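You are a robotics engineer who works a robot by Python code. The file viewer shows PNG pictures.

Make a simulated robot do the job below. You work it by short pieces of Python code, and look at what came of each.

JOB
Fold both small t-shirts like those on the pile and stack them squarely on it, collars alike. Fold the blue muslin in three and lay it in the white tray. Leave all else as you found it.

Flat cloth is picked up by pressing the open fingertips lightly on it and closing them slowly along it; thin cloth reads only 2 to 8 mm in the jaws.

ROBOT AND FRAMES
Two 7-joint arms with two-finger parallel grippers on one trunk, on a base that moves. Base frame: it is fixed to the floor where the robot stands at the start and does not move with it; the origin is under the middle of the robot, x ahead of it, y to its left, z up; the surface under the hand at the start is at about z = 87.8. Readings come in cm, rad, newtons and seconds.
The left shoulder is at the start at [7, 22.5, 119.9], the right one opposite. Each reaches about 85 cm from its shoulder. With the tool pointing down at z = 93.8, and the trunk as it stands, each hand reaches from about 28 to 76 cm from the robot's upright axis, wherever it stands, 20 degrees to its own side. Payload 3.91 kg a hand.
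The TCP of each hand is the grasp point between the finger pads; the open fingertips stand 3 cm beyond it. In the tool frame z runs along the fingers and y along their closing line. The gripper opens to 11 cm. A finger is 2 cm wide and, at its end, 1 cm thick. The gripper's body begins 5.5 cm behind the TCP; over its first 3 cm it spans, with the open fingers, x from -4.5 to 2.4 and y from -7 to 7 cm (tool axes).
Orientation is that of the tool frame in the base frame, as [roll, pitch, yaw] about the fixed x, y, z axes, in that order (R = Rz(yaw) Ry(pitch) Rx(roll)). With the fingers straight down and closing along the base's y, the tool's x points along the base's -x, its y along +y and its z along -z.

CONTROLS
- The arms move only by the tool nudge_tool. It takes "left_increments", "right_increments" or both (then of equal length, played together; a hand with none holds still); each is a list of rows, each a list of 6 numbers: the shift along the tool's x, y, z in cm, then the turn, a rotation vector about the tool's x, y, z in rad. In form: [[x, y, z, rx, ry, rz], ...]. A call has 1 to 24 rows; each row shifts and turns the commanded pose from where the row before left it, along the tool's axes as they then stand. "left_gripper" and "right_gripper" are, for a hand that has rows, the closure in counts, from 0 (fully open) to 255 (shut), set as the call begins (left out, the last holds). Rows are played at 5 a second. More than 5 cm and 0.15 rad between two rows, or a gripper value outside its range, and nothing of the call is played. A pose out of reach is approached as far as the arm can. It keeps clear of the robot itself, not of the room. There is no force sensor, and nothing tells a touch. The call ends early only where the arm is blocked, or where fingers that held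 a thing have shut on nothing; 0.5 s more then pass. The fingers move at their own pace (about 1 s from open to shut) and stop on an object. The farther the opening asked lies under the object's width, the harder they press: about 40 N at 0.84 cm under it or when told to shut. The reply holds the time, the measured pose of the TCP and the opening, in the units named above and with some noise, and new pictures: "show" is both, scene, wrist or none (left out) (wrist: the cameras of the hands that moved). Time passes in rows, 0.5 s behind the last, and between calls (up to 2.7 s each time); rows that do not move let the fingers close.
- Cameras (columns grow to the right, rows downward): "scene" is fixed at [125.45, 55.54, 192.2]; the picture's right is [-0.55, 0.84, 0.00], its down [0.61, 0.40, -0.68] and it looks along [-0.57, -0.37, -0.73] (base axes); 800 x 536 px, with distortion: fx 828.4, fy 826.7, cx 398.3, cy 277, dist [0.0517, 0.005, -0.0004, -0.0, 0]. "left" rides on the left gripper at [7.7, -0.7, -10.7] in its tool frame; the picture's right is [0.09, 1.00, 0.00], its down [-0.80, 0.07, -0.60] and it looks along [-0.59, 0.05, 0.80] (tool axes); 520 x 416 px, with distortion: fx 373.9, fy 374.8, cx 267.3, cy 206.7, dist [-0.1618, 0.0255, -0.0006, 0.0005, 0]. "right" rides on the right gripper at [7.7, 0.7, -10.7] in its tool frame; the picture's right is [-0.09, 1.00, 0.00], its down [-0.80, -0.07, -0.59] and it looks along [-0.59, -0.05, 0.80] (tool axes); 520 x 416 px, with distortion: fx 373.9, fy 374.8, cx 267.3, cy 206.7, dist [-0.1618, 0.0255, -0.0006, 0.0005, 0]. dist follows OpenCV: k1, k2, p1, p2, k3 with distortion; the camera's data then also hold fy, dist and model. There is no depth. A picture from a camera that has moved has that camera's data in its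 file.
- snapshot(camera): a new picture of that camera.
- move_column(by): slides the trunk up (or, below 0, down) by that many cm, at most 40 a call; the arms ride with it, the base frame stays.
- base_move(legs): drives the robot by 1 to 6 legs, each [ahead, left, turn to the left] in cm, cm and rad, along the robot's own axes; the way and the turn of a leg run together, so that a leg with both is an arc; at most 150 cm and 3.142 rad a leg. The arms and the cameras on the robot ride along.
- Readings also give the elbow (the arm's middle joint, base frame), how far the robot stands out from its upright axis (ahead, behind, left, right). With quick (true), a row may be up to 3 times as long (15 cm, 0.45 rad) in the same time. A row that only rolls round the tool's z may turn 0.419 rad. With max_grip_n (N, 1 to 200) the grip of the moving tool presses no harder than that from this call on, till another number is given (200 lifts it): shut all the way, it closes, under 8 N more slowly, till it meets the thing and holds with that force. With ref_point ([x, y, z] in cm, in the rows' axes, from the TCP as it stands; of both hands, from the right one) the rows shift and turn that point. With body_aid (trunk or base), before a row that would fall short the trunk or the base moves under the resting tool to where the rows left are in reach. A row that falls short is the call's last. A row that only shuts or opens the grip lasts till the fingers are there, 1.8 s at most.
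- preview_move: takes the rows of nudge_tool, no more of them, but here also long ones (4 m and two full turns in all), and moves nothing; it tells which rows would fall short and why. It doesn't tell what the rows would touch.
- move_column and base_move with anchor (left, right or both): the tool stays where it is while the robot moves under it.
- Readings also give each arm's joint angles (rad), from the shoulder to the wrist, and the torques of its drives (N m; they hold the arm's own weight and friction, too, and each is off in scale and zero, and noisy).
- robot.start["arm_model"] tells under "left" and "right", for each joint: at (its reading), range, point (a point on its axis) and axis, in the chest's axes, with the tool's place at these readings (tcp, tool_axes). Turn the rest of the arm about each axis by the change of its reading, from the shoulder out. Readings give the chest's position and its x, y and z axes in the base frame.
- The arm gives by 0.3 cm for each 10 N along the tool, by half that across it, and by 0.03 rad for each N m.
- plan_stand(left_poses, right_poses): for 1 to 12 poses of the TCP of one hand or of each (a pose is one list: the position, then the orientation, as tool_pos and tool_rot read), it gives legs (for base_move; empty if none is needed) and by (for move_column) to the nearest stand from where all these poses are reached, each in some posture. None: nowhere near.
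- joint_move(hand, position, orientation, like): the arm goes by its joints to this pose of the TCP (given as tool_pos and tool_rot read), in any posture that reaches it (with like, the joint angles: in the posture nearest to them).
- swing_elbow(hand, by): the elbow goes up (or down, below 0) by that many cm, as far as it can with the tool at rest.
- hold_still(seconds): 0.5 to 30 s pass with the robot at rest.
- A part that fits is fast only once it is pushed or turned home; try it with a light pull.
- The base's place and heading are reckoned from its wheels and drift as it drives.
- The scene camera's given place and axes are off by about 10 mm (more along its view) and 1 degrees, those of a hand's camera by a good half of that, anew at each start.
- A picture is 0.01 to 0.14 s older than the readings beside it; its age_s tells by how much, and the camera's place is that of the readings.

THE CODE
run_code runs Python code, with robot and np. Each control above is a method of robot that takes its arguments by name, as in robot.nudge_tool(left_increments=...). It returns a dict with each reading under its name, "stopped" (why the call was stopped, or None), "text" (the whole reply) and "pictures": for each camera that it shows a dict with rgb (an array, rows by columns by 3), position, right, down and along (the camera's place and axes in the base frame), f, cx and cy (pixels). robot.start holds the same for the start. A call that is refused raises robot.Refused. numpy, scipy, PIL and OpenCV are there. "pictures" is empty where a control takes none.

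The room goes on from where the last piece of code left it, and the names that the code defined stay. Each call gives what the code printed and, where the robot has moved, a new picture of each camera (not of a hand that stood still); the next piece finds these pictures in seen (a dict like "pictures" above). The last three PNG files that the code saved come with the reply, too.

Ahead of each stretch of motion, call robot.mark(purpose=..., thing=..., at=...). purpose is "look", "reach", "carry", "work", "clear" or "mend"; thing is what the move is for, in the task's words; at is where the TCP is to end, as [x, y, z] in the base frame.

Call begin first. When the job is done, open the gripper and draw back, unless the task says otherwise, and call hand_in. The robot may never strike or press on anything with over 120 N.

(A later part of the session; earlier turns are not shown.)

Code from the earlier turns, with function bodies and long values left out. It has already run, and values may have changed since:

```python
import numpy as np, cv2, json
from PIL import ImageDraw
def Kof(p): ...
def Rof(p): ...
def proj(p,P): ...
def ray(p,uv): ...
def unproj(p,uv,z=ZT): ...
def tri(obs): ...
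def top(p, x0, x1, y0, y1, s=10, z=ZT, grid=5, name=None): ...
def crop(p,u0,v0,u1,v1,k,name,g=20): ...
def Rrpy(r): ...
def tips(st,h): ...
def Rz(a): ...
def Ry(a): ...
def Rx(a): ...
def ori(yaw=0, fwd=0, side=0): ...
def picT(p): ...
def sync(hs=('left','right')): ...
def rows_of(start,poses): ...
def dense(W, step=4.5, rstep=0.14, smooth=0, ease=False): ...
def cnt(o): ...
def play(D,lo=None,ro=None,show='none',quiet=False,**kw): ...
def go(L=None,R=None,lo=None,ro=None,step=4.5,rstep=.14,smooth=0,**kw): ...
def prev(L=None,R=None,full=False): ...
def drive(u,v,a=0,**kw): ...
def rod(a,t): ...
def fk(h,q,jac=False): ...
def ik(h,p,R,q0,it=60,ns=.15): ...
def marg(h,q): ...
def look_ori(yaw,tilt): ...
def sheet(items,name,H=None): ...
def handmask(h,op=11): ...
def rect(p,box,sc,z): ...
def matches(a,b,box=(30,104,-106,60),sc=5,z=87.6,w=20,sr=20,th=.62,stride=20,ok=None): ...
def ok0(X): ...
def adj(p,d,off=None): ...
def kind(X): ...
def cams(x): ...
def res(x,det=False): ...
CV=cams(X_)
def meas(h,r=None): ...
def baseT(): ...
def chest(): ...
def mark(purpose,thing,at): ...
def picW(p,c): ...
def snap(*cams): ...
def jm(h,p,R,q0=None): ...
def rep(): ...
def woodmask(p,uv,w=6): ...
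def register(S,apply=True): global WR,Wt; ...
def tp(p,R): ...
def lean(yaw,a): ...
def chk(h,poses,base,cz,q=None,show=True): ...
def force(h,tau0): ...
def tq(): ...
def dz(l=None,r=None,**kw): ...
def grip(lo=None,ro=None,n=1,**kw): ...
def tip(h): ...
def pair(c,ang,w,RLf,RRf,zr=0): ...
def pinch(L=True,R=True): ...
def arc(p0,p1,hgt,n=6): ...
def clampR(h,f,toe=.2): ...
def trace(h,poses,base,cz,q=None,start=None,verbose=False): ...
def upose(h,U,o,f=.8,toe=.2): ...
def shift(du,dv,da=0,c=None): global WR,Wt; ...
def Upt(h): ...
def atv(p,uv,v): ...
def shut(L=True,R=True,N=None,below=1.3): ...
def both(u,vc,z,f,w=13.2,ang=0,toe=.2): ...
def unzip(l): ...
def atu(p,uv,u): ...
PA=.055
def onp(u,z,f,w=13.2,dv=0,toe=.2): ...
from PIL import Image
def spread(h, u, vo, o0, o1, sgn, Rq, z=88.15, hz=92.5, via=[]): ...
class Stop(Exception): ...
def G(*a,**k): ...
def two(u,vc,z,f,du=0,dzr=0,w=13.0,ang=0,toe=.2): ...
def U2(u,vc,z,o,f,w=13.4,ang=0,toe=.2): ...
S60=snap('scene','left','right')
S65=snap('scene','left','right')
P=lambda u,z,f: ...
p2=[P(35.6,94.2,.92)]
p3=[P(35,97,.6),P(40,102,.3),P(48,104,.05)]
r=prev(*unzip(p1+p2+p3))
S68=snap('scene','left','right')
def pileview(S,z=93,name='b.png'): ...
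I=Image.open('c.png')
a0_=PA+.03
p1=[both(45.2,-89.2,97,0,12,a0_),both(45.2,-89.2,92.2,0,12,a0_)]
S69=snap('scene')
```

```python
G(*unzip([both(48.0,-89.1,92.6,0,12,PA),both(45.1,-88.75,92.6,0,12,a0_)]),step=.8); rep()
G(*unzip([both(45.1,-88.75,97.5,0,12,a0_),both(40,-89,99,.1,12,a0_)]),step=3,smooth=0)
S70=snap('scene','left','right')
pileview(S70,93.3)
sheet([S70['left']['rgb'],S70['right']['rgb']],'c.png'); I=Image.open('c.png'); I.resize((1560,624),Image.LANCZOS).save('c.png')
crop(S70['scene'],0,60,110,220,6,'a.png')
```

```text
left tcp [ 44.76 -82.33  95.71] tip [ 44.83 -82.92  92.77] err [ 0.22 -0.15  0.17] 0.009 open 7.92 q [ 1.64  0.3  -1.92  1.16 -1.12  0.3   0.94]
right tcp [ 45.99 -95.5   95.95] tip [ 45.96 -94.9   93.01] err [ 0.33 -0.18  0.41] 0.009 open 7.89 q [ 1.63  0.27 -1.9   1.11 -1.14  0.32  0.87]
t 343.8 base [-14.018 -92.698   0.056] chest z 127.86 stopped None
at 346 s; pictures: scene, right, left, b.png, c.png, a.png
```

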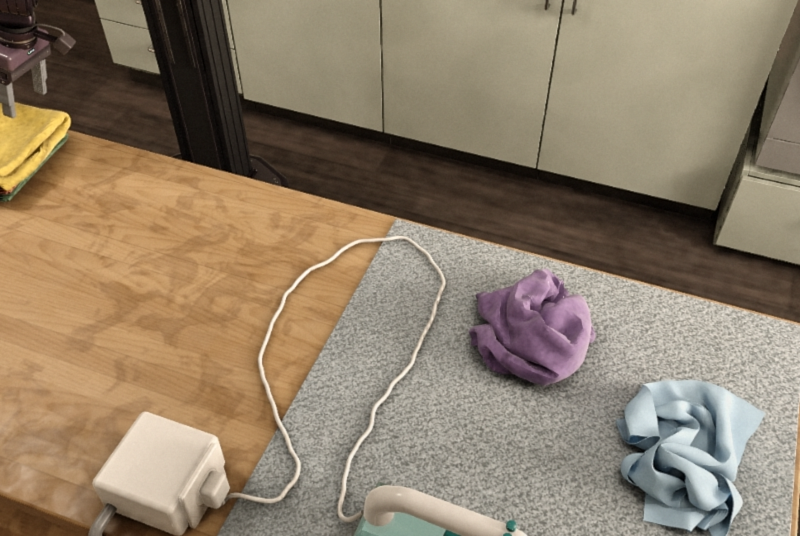

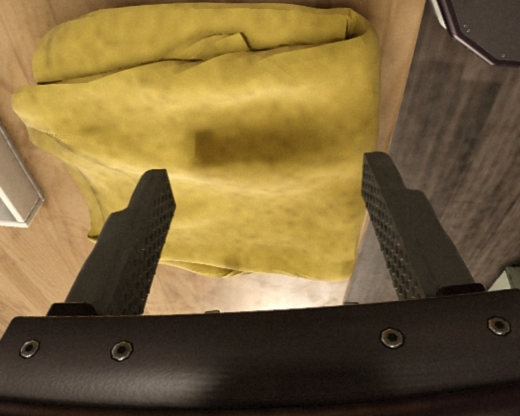

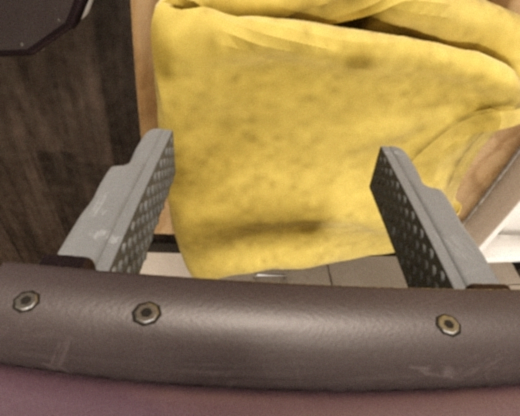

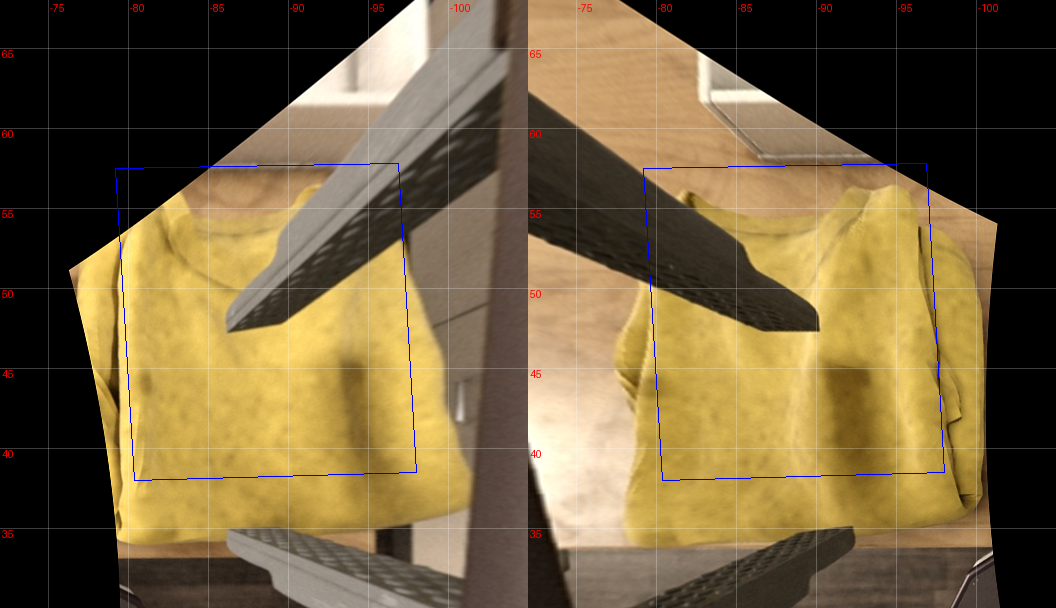

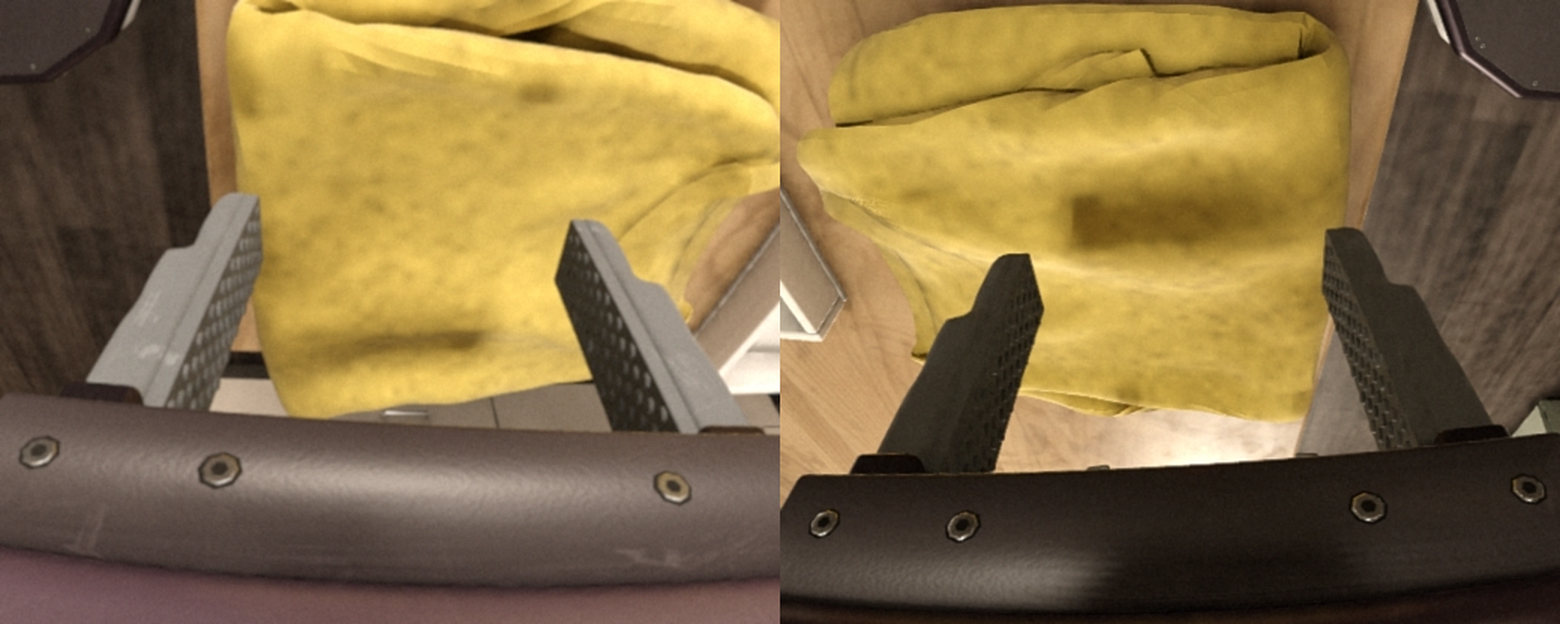

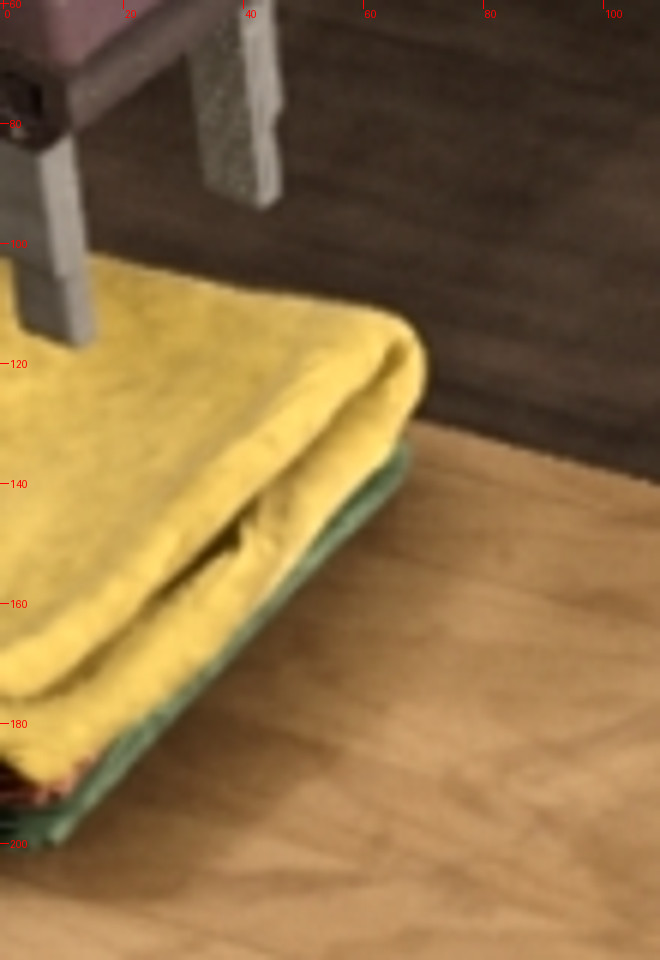

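```python
for z in (91.5,92.2,93):
    print(z,'scene left edge',unproj(S70['scene'],np.array([(70,122),(64,136),(48,153),(36,170),(18,184),(8,189)],float),z).round(1)[:,:2].tolist())
    print(z,'rightcam left edge',unproj(S70['right'],np.array([(350,278),(260,275),(210,276),(170,264)],float),z).round(1)[:,:2].tolist())
    print(z,'rightcam right edge',unproj(S70['right'],np.array([(360,10),(280,5),(200,2),(120,7),(60,22),(34,55)],float),z).round(1)[:,:2].tolist())
print(S70['right']['position'],S70['left']['position'])
print(tri([(S70['right'],(210,276)),(S70['scene'],(40,160))]))
print(tri([(S68['right'],(310,235)),(S68['scene'],(40,157))]))
```

```text
91.5 scene left edge [[33.7, -80.1], [37.7, -78.5], [43.0, -78.2], [47.8, -77.2], [52.2, -77.7], [53.9, -78.4]]
91.5 rightcam left edge [[33.2, -75.8], [41.7, -75.4], [46.7, -74.5], [50.4, -76.1]]
91.5 rightcam right edge [[36.3, -99.7], [40.2, -99.8], [44.1, -99.9], [48.4, -99.8], [52.2, -99.2], [54.7, -97.4]]
92.2 scene left edge [[34.4, -79.4], [38.4, -77.8], [43.6, -77.4], [48.4, -76.4], [52.7, -76.9], [54.4, -77.7]]
92.2 rightcam left edge [[33.4, -76.9], [41.6, -76.5], [46.4, -75.7], [50.0, -77.2]]
92.2 rightcam right edge [[36.4, -100.0], [40.2, -100.0], [44.0, -100.2], [48.1, -100.0], [51.7, -99.5], [54.1, -97.7]]
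93 scene left edge [[35.2, -78.5], [39.1, -77.0], [44.4, -76.6], [49.1, -75.6], [53.4, -76.1], [55.1, -76.8]]
93 rightcam left edge [[33.7, -78.2], [41.5, -77.8], [46.1, -77.0], [49.5, -78.5]]
93 rightcam right edge [[36.5, -100.2], [40.1, -100.3], [43.8, -100.4], [47.7, -100.3], [51.2, -99.8], [53.5, -98.1]]
[  39.18735355 -106.08798441  110.32917174] [ 36.59328233 -73.58634021 110.17300362]
(array([ 46.24025386, -76.84728586,  92.82909673]), [0.1348519599936495, 0.1348519599936289])
(array([ 45.30293579, -77.44535986,  92.83305618]), [0.3133693216217558, 0.31336932162174336])
at 346 s; pictures: none, as the robot has not moved
```

```python
mark('mend','yellow t-shirt: tuck in the left edge',(46,-79.5,95))
Z_=Rz(.11)
RLt=Z_@clampR('left',0,.2); RRt=Z_@clampR('right',0,.35)
def tk(u,dv,z): return tp((u,-79.6+(u-46)*.11+dv,z),RLt)
Lw=[tk(45,5,98),tk(46,5.4,91.1)]
Rw=[tp((45.5,-89.5,98),RRt),tp((46,-89,92.85),RRt)]
L2=[tk(46,1.4,91.1),tk(46,1.1,92.2),tk(46,-.8,92.4)]
r=prev(Lw+L2,Rw+[Rw[-1]]*3)
if 'every row' in r['text']:
    G(Lw,Rw,7,7,step=3); rep()
    G(L=L2,step=1.0); rep()
S71=snap('scene','left','right')
sheet([S71['left']['rgb'],S71['right']['rgb']],'c.png'); I=Image.open('c.png'); I.resize((1560,624),Image.LANCZOS).save('c.png')
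crop(S71['scene'],0,60,110,220,6,'a.png')
```

```text
every row is in reach
left tcp [ 45.99 -73.6   94.06] tip [ 46.06 -74.19  91.12] err [0.06 0.01 0.02] 0.004 open 6.94 q [ 1.62  0.43 -1.96  1.11 -1.11  0.34  0.79]
right tcp [ 46.15 -90.09  95.88] tip [ 46.05 -89.05  93.07] err [ 0.04 -0.07  0.21] 0.007 open 7.0 q [ 1.58  0.21 -1.85  1.03 -1.06  0.39  0.86]
t 349.3 base [-14.018 -92.698   0.056] chest z 127.85 stopped None
left tcp [ 45.94 -79.86  95.38] tip [ 46.   -80.44  92.44] err [ 0.01 -0.06  0.04] 0.004 open 6.94 q [ 1.62  0.32 -1.91  1.09 -1.14  0.31  0.88]
right tcp [ 46.13 -90.22  95.85] tip [ 46.02 -89.17  93.04] err [ 0.01 -0.19  0.18] 0.009 open 7.0 q [ 1.58  0.22 -1.85  1.03 -1.06  0.39  0.86]
t 351.3 base [-14.018 -92.698   0.056] chest z 127.85 stopped None
at 352 s; pictures: scene, right, left, c.png, a.png
```

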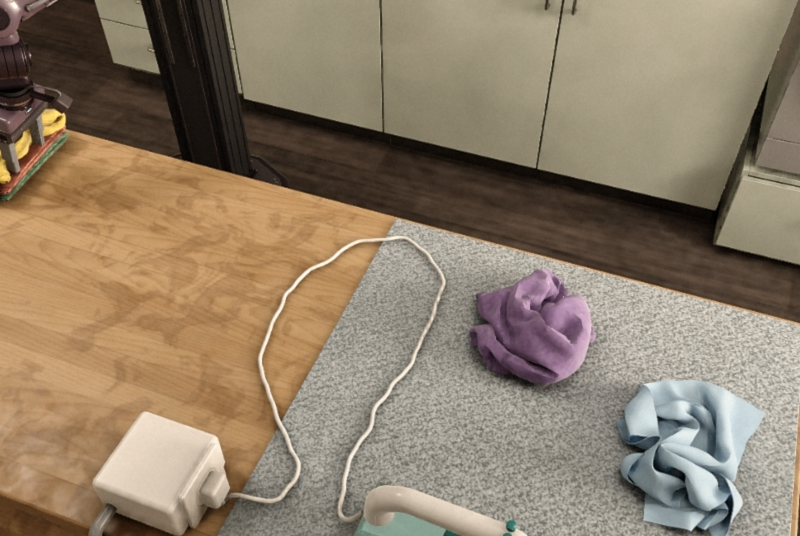

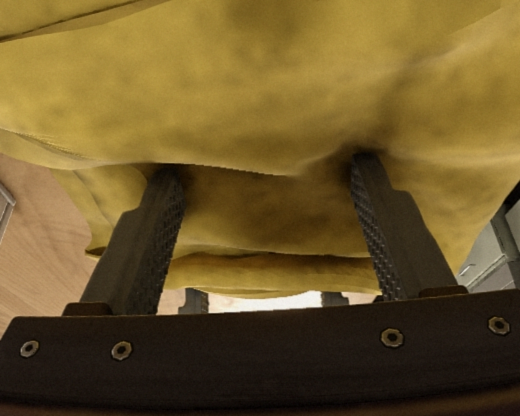

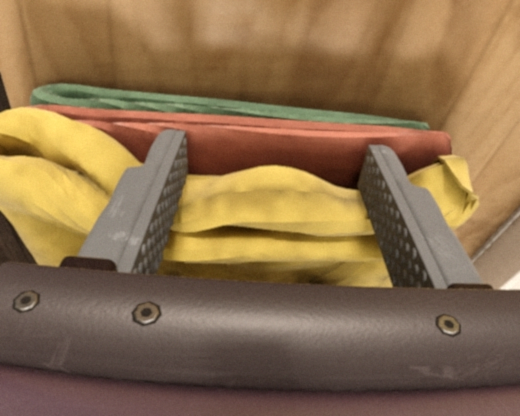

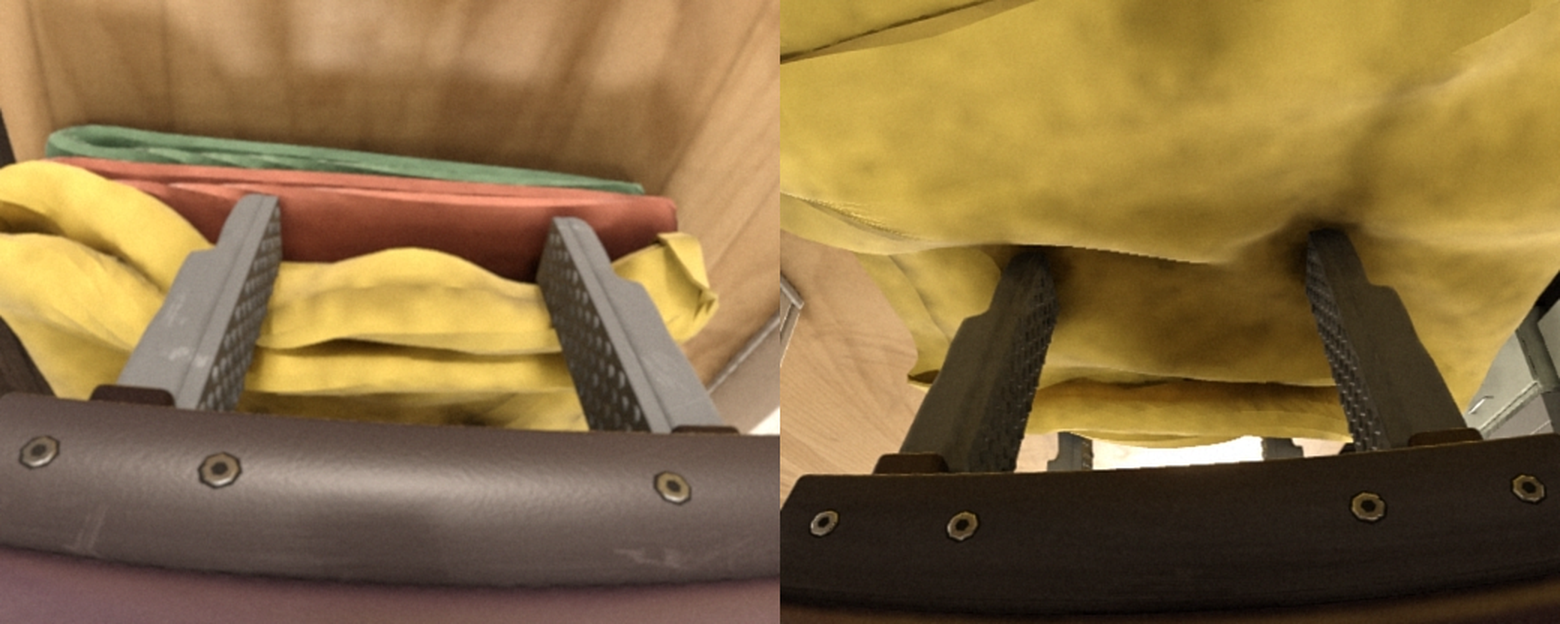

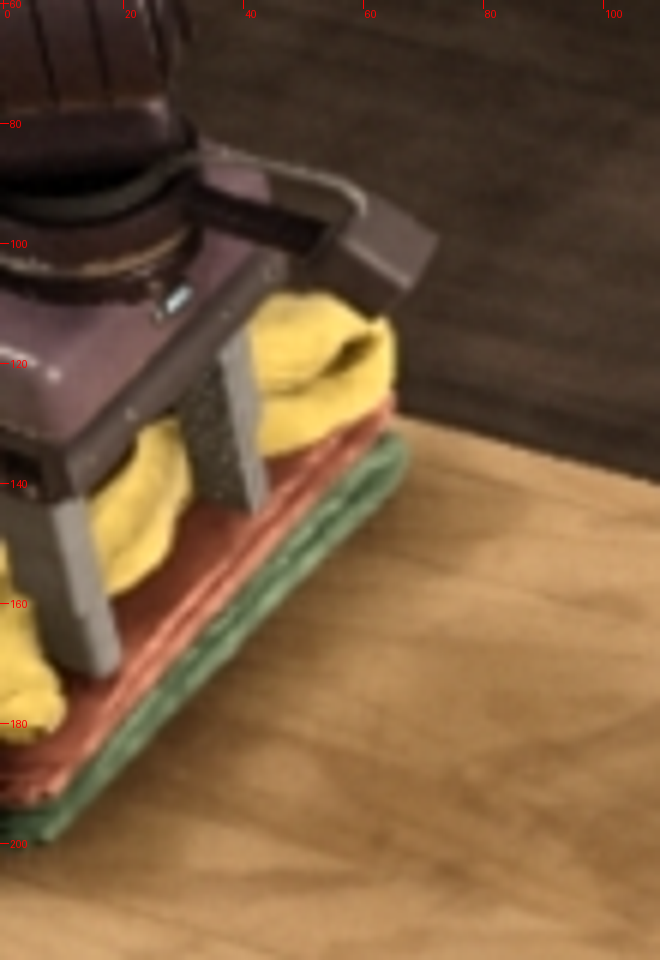

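```python
G(L=[tk(46,2,92.8),tk(46,3,97),tk(46,1,100)],step=2.5,smooth=0)
S72=snap('scene','left','right')
sheet([S72['left']['rgb'],S72['right']['rgb']],'c.png'); I=Image.open('c.png'); I.resize((1560,624),Image.LANCZOS).save('c.png')
crop(S72['scene'],0,60,110,220,6,'a.png')
pileview(S72,93.5); Image.open('c.png').save('c.png');Image.open('a.png').save('a.png')
```

```text
at 353 s; pictures: scene, left, b.png, c.png, a.png
```

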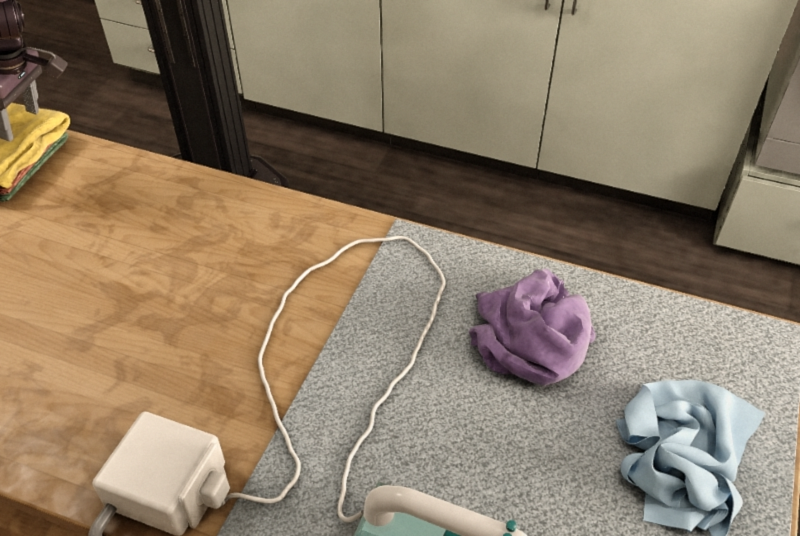

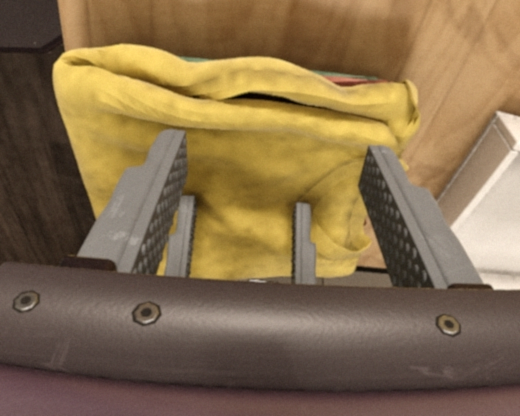

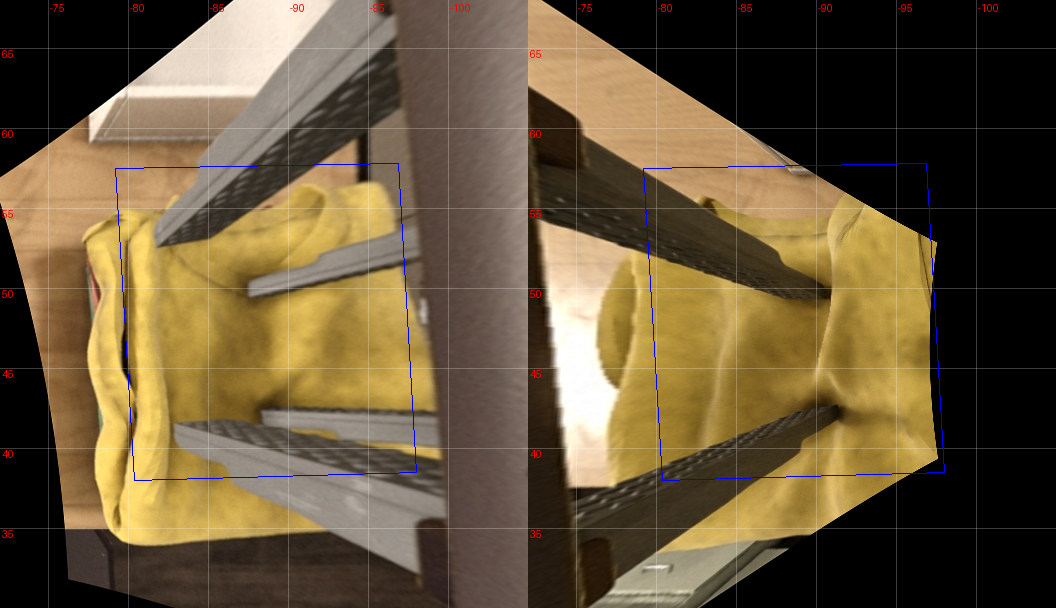

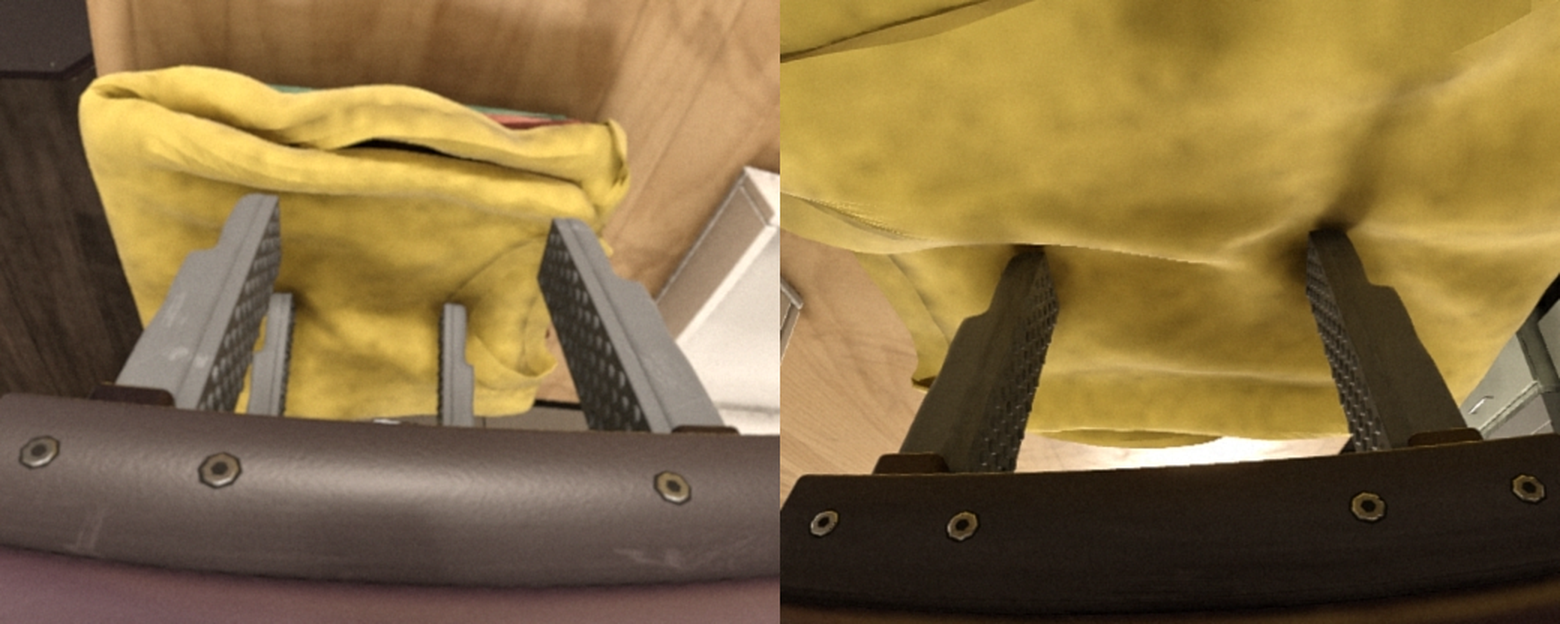

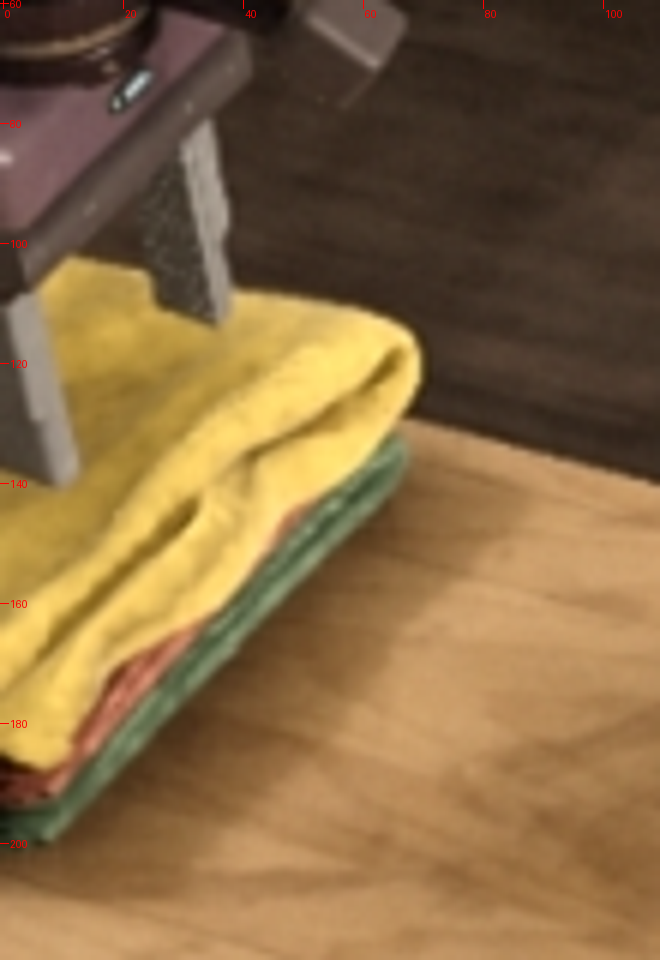

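```python
mark('mend','yellow t-shirt: take it off to refold narrower',(33,-82.5,94.5))
an=.095
A1=U2(38.7,-89.3,97,2,0,ang=an)
G([A1[0],A1[0]],[tp((46,-89.2,97),RRt),A1[1]],7,7,step=3.5)
G(*unzip([U2(38.7,-89.3,95,2,0,ang=an),U2(38.7,-89.3,92.85,2,0,ang=an)]),2,2,step=[.6,1.2]); rep()
G(*unzip([U2(35.5,-89.6,92.85,2,0,ang=an)]),step=1.1); rep()
p1=[U2(35.5,-89.6,95.4,2,0.05,ang=an)]
p2=[U2(35.5,-89.6,95.6,6,.3,ang=an),U2(35.5,-89.6,95.4,6,.6,ang=an),U2(35.5,-89.6,94.6,6,.85,ang=an)]
r=prev(*unzip(p1+p2))
if 'every row' in r['text']:
    G(*unzip(p1)); G(*unzip(p2),6,6,smooth=1)
S73=snap('scene','left','right')
sheet([S73['left']['rgb'],S73['right']['rgb']],'c.png'); I=Image.open('c.png'); I.resize((1560,624),Image.LANCZOS).save('c.png')
crop(S73['scene'],0,60,110,220,6,'a.png'); rep()
```

```text
left tcp [ 36.93 -82.27  95.95] tip [ 36.97 -82.86  93.01] err [-0.08 -0.14  0.16] 0.006 open 1.97 q [ 1.63  0.5  -1.84  1.56 -1.15  0.14  1.12]
right tcp [ 38.28 -96.86  96.04] tip [ 38.23 -96.25  93.1 ] err [-0.11 -0.2   0.25] 0.006 open 1.97 q [ 1.63  0.48 -1.85  1.53 -1.15  0.17  1.03]
t 356.8 base [-14.018 -92.698   0.056] chest z 127.9 stopped None
left tcp [ 33.82 -82.55  95.92] tip [ 33.89 -83.14  92.98] err [ 0.01 -0.12  0.13] 0.005 open 2.01 q [ 1.62  0.56 -1.83  1.7  -1.15  0.08  1.19]
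right tcp [ 35.22 -97.18  95.93] tip [ 35.17 -96.58  92.99] err [ 0.02 -0.22  0.14] 0.006 open 2.01 q [ 1.64  0.54 -1.86  1.68 -1.13  0.12  1.1 ]
t 358.0 base [-14.018 -92.698   0.056] chest z 128.0 stopped None
every row is in reach
left tcp [ 30.67 -82.76  94.35] tip [ 32.93 -83.14  92.41] err [ 0.04 -0.03  0.06] 0.003 open 5.98 q [ 1.61  0.65 -2.24  2.2  -0.39 -1.1   0.95]
right tcp [ 32.05 -97.46  94.33] tip [ 34.2  -96.66  92.4 ] err [ 0.03 -0.2   0.04] 0.004 open 5.98 q [ 1.58  0.74 -2.26  2.2  -0.16 -1.02  0.64]
t 361.7 base [-14.018 -92.698   0.056] chest z 127.9 stopped None
at 362 s; pictures: scene, right, left, c.png, a.png
```

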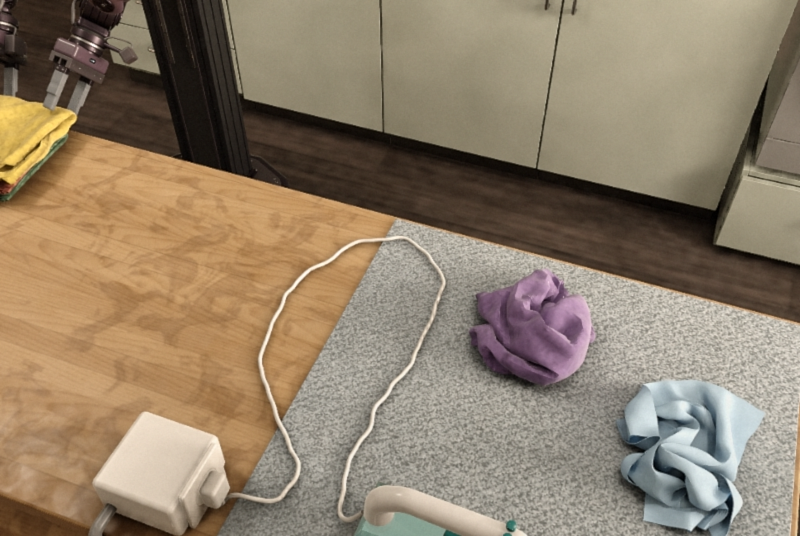

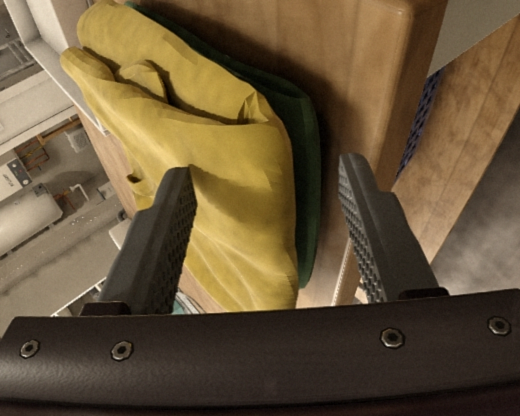

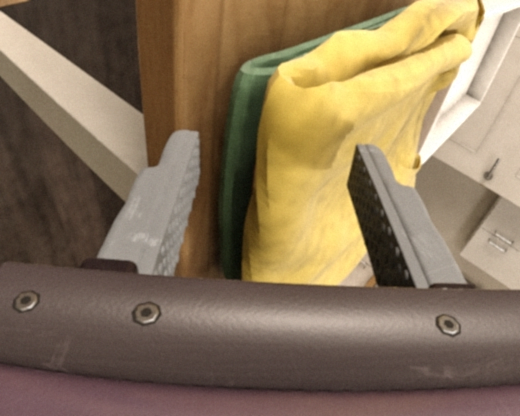

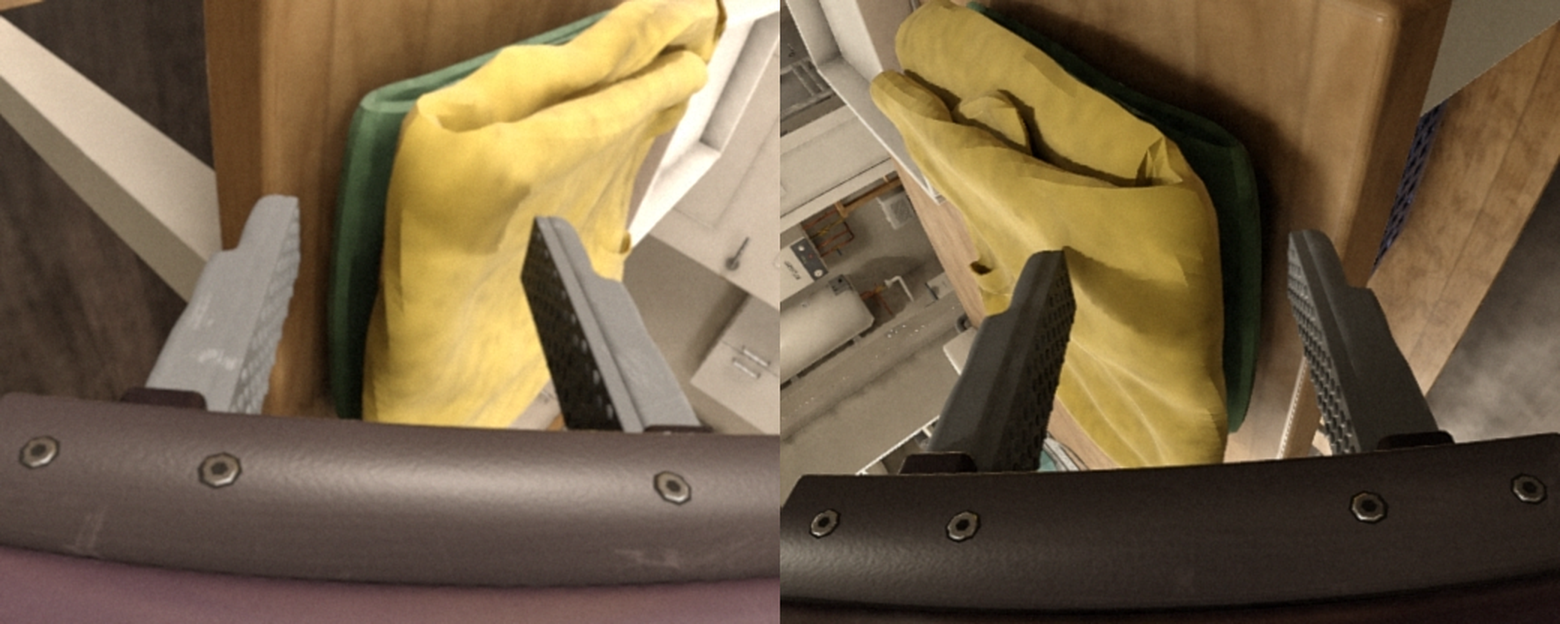

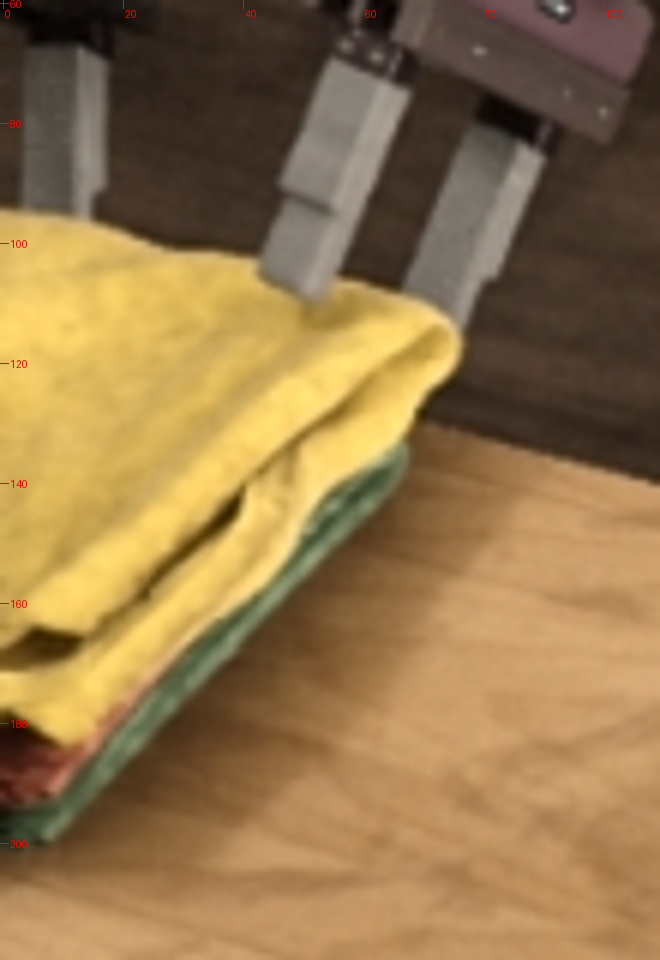

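```python
G(*unzip([U2(35.7,-89.6,93.6,2.6,.85,ang=an)]),2.6,2.6,step=1.0)
shut(N=25,below=1.5)
S74=snap('scene','left','right')
sheet([S74['left']['rgb'],S74['right']['rgb']],'c.png'); I=Image.open('c.png'); I.resize((1560,624),Image.LANCZOS).save('c.png')
crop(S74['scene'],0,60,110,220,6,'a.png')
```

```text
left tcp [ 32.02 -82.67  94.72] tip [ 34.28 -83.05  92.79] err [ 0.07 -0.04  0.16] 0.004 open 0.71 q [ 1.61  0.65 -2.21  2.17 -0.4  -1.06  0.94]
right tcp [ 33.46 -97.22  94.85] tip [ 35.61 -96.42  92.92] err [ 0.12 -0.07  0.29] 0.006 open 0.82 q [ 1.57  0.74 -2.2   2.17 -0.23 -0.98  0.68]
t 364.3 base [-14.018 -92.698   0.056] chest z 127.91 stopped None
at 364 s; pictures: scene, right, left, c.png, a.png
```

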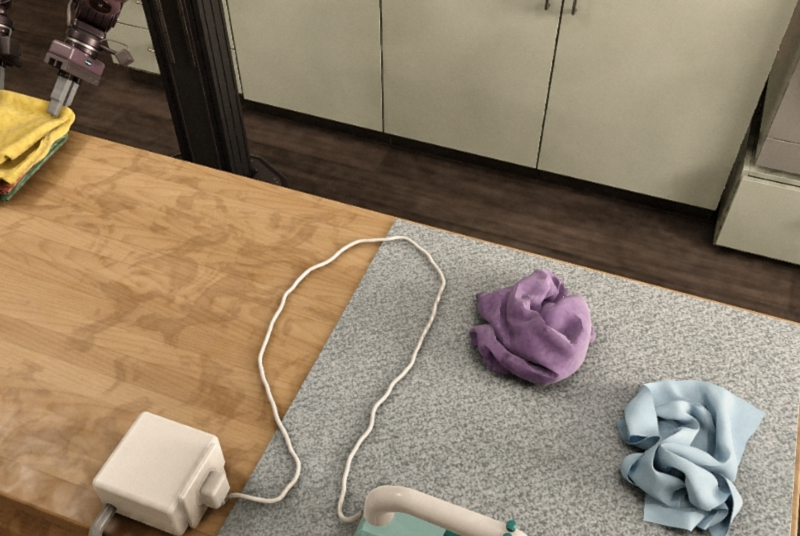

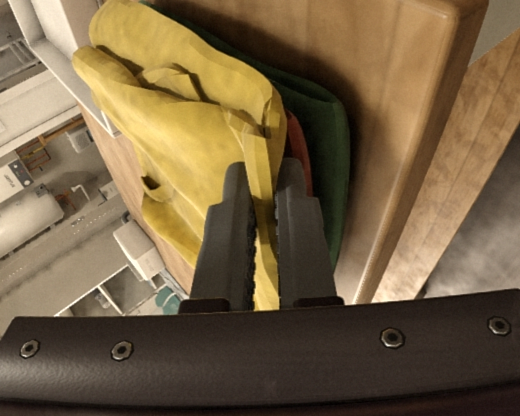

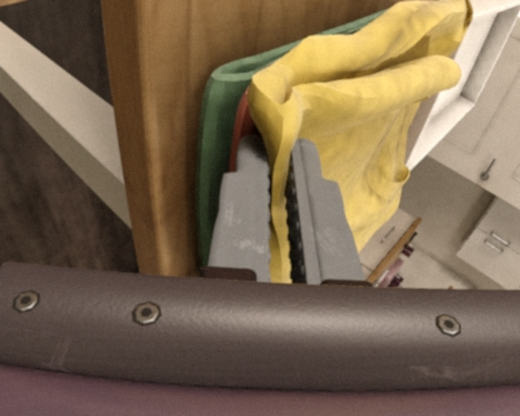

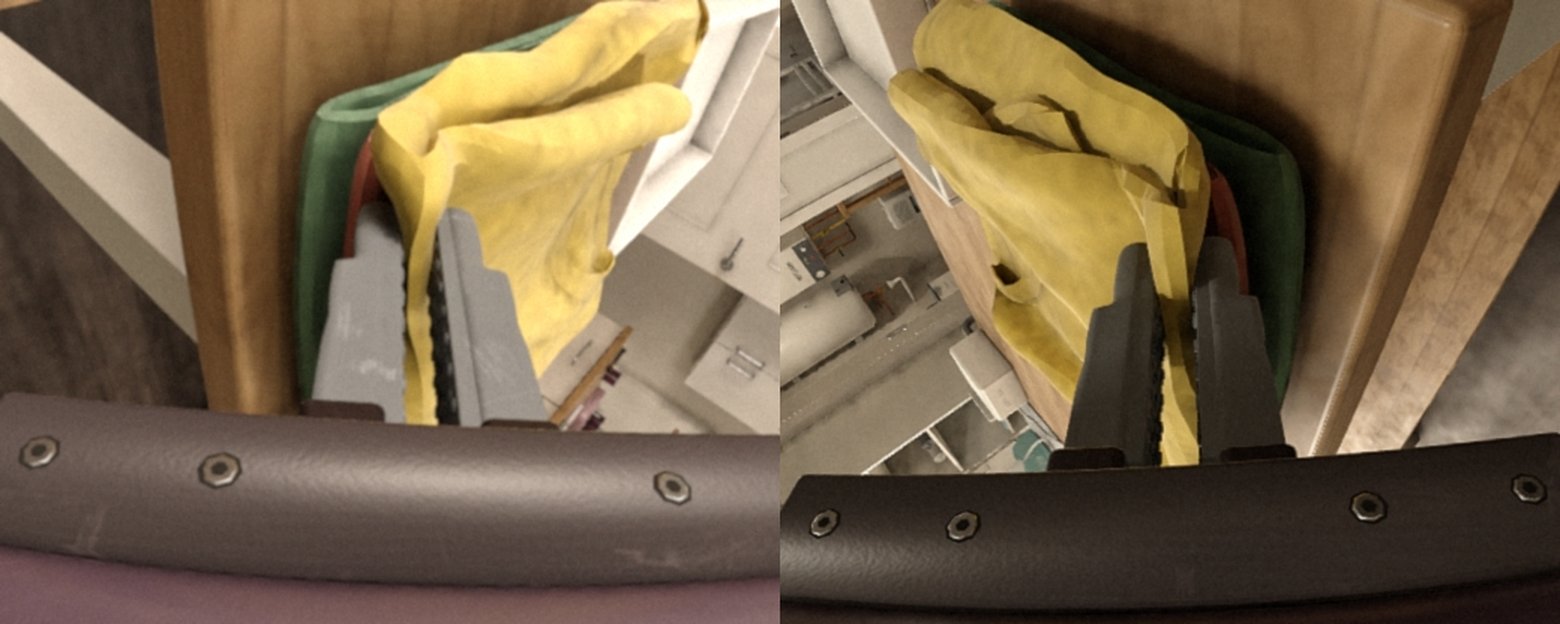

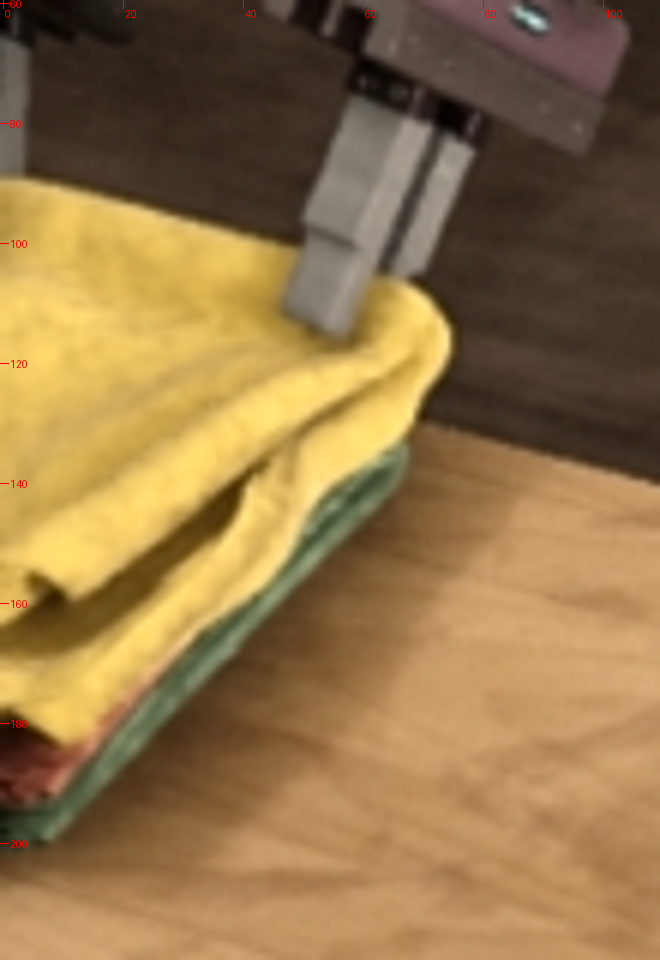

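```python
mark('mend','yellow t-shirt: carry it back to the free wood',(32,-43,112))
vv=-89.7
path=[both(35,vv,95,.65,13.4,an),both(35.5,vv,100,.45,13.4,an),both(37.5,vv+.3,107,.35,13.4,.07),both(38,vv+.5,116,.2,13.4,PA)]
r=prev(*unzip(path))
if 'every row' in r['text']:
    G(*unzip(path),step=3,smooth=1)
    drive(0,-49,0)
S75=snap('scene','left','right')
crop(S75['scene'],0,0,320,280,3,'a.png')
sheet([S75['left']['rgb'],S75['right']['rgb']],'c.png')
register(S75,apply=False)
```

```text
every row is in reach
left tcp [ 51.67 -41.08 118.87] tip [ 52.26 -41.68 115.99] err [0. 0. 0.] 0.0 open 0.65 q [ 2.22  0.55 -1.88  1.75 -1.24  0.43  1.24]
right tcp [ 51.61 -55.75 118.91] tip [ 52.2  -55.16 116.03] err [0. 0. 0.] 0.0 open 0.75 q [ 2.19  0.54 -1.84  1.75 -1.25  0.41  1.26]
t 370.0 base [  0.266 -48.507   0.003] chest z 127.95 stopped None
register: n 121 of 157 at [ 66. -41.] spread [24. 10.] shift [ 0.23 -0.1 ] turn -0.011
at 371 s; pictures: scene, right, left, a.png, c.png
```

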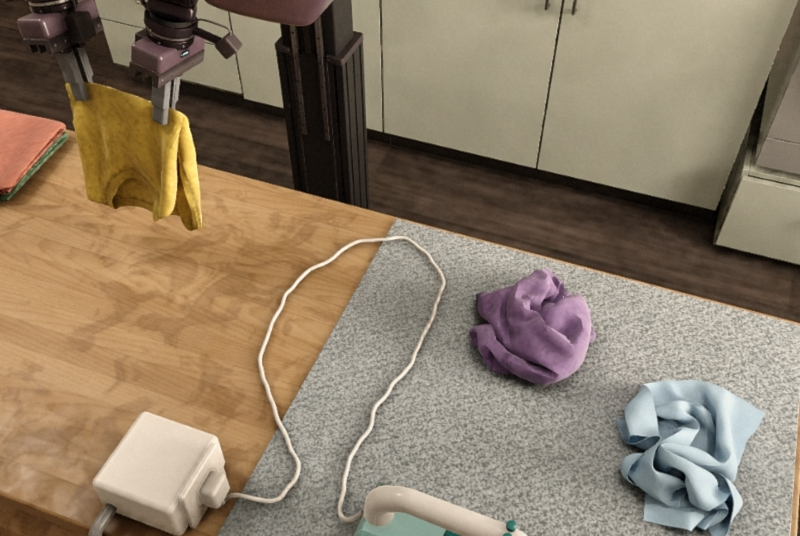

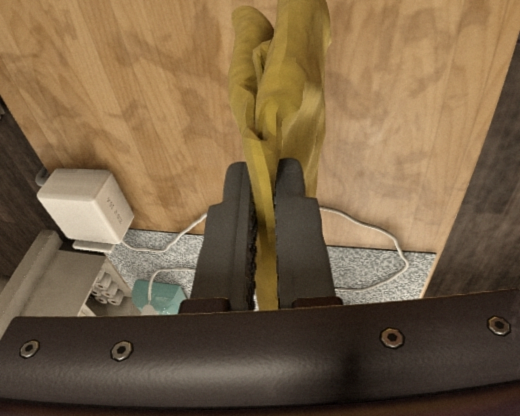

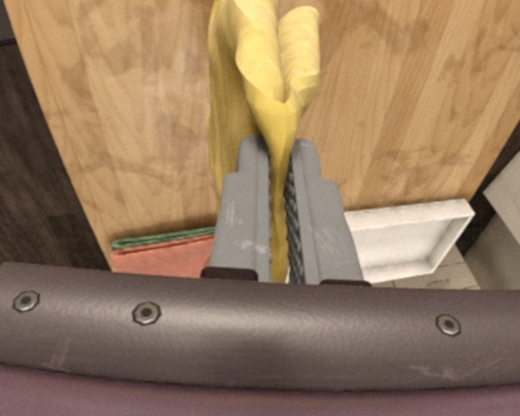

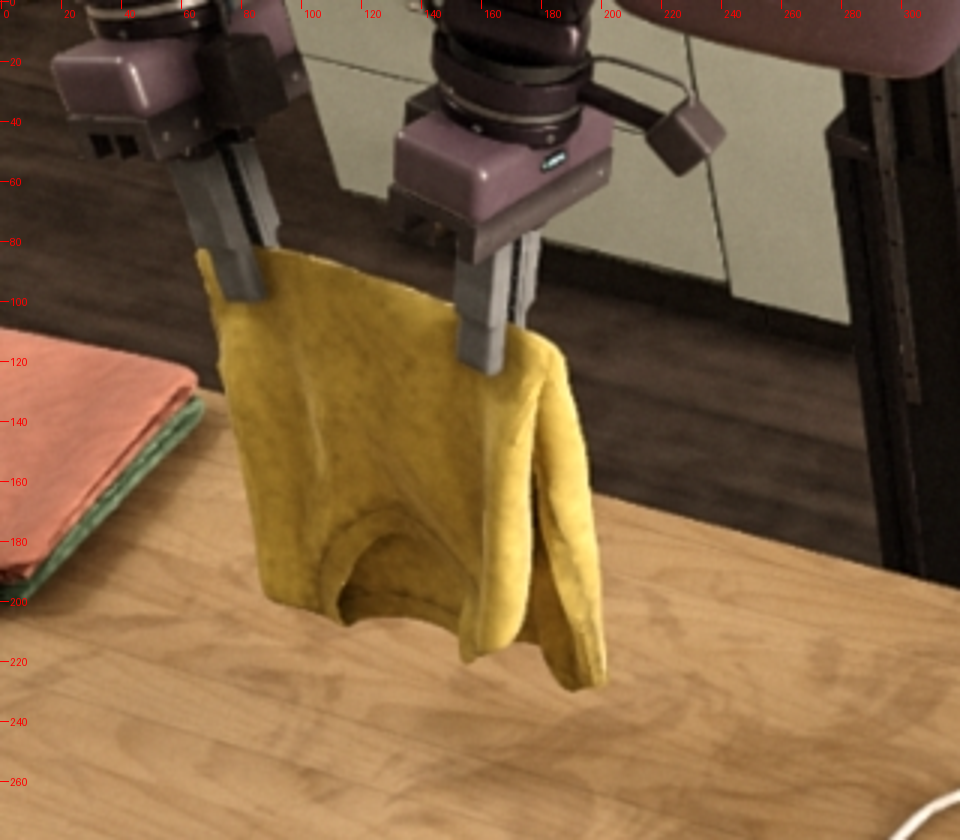

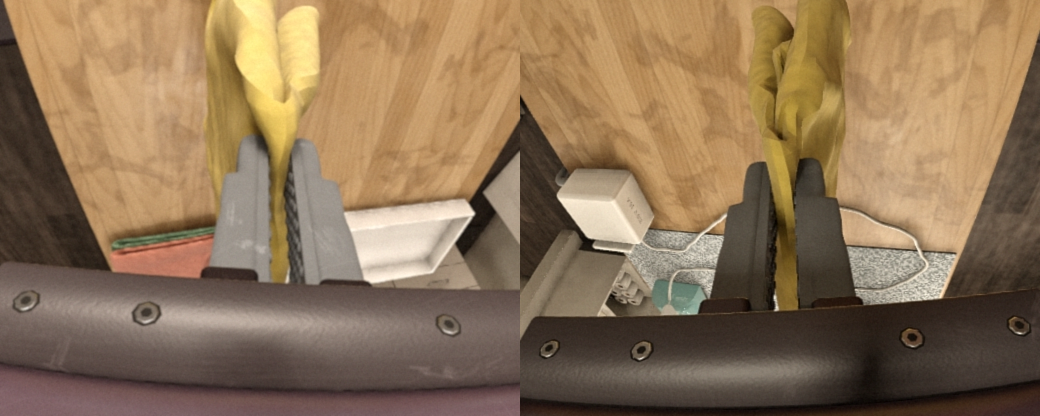

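```python
register(S75,apply=True)
print(tri([(S75['left'],(303,8)),(S75['scene'],(166,214))]))
print(tri([(S75['right'],(245,8)),(S75['scene'],(88,198))]))
for uv,v_ in [((197,229),-36.5),((156,220),-43),((114,208),-52.5),((166,214),-40)]:
    print(uv,atv(S75['scene'],uv,v_))
rep()
```

```text
register: n 121 of 157 at [ 66. -41.] spread [24. 10.] shift [ 0.23 -0.1 ] turn -0.011
(array([ 57.62716045, -41.30231091, 101.2772427 ]), [0.3386417791175182, 0.33864177911751975])
(array([ 56.93082761, -56.78659636,  99.20334741]), [0.31062868054559284, 0.3106286805455859])
(197, 229) [[ 57.6  -36.5   99.83]]
(156, 220) [[ 58.71 -43.   100.51]]
(114, 208) [[ 56.94 -52.5   98.32]]
(166, 214) [[ 59.49 -40.   103.5 ]]
left tcp [ 51.9  -41.03 118.87] tip [ 52.48 -41.63 115.99] err [0. 0. 0.] 0.0 open 0.65 q [ 2.22  0.55 -1.88  1.75 -1.24  0.43  1.24]
right tcp [ 51.68 -55.69 118.91] tip [ 52.28 -55.1  116.03] err [0. 0. 0.] 0.0 open 0.75 q [ 2.19  0.54 -1.84  1.75 -1.25  0.41  1.26]
t 370.0 base [  0.417 -47.883  -0.008] chest z 127.95 stopped None
at 371 s; pictures: none, as the robot has not moved
```

```python
vc=-48.5
B=lambda u,z,f: both(u,vc,z,f,13.4,0)
path=[B(42,112,0),B(31.5,108,-.15),B(30.3,105.2,-.2),B(33,103.5,-.2),B(38,100.5,-.3),B(44,95.5,-.45),B(48,91.7,-.55),B(50,89.7,-.55)]
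r=prev(*unzip(path))
if 'every row' in r['text']:
    G(*unzip(path),step=[4,3.5,1.6,1.6,2.2,2.2,2,1.5],smooth=1)
S76=snap('scene','left','right')
crop(S76['scene'],100,60,340,300,4,'a.png')
sheet([S76['left']['rgb'],S76['right']['rgb']],'c.png'); rep()
```

```text
every row is in reach
left tcp [ 51.53 -41.36  92.23] tip [ 50.   -41.95  89.72] err [-0.   -0.15  0.02] 0.004 open 0.65 q [ 1.65  0.03 -2.38  0.91 -1.12  1.09  0.95]
right tcp [ 51.54 -55.95  92.19] tip [ 50.01 -55.36  89.67] err [-0.   -0.15 -0.02] 0.009 open 0.75 q [ 1.63  0.   -2.39  0.87 -1.15  1.1   0.89]
t 376.2 base [  0.42  -47.873  -0.008] chest z 127.88 stopped None
at 377 s; pictures: scene, right, left, a.png, c.png
```

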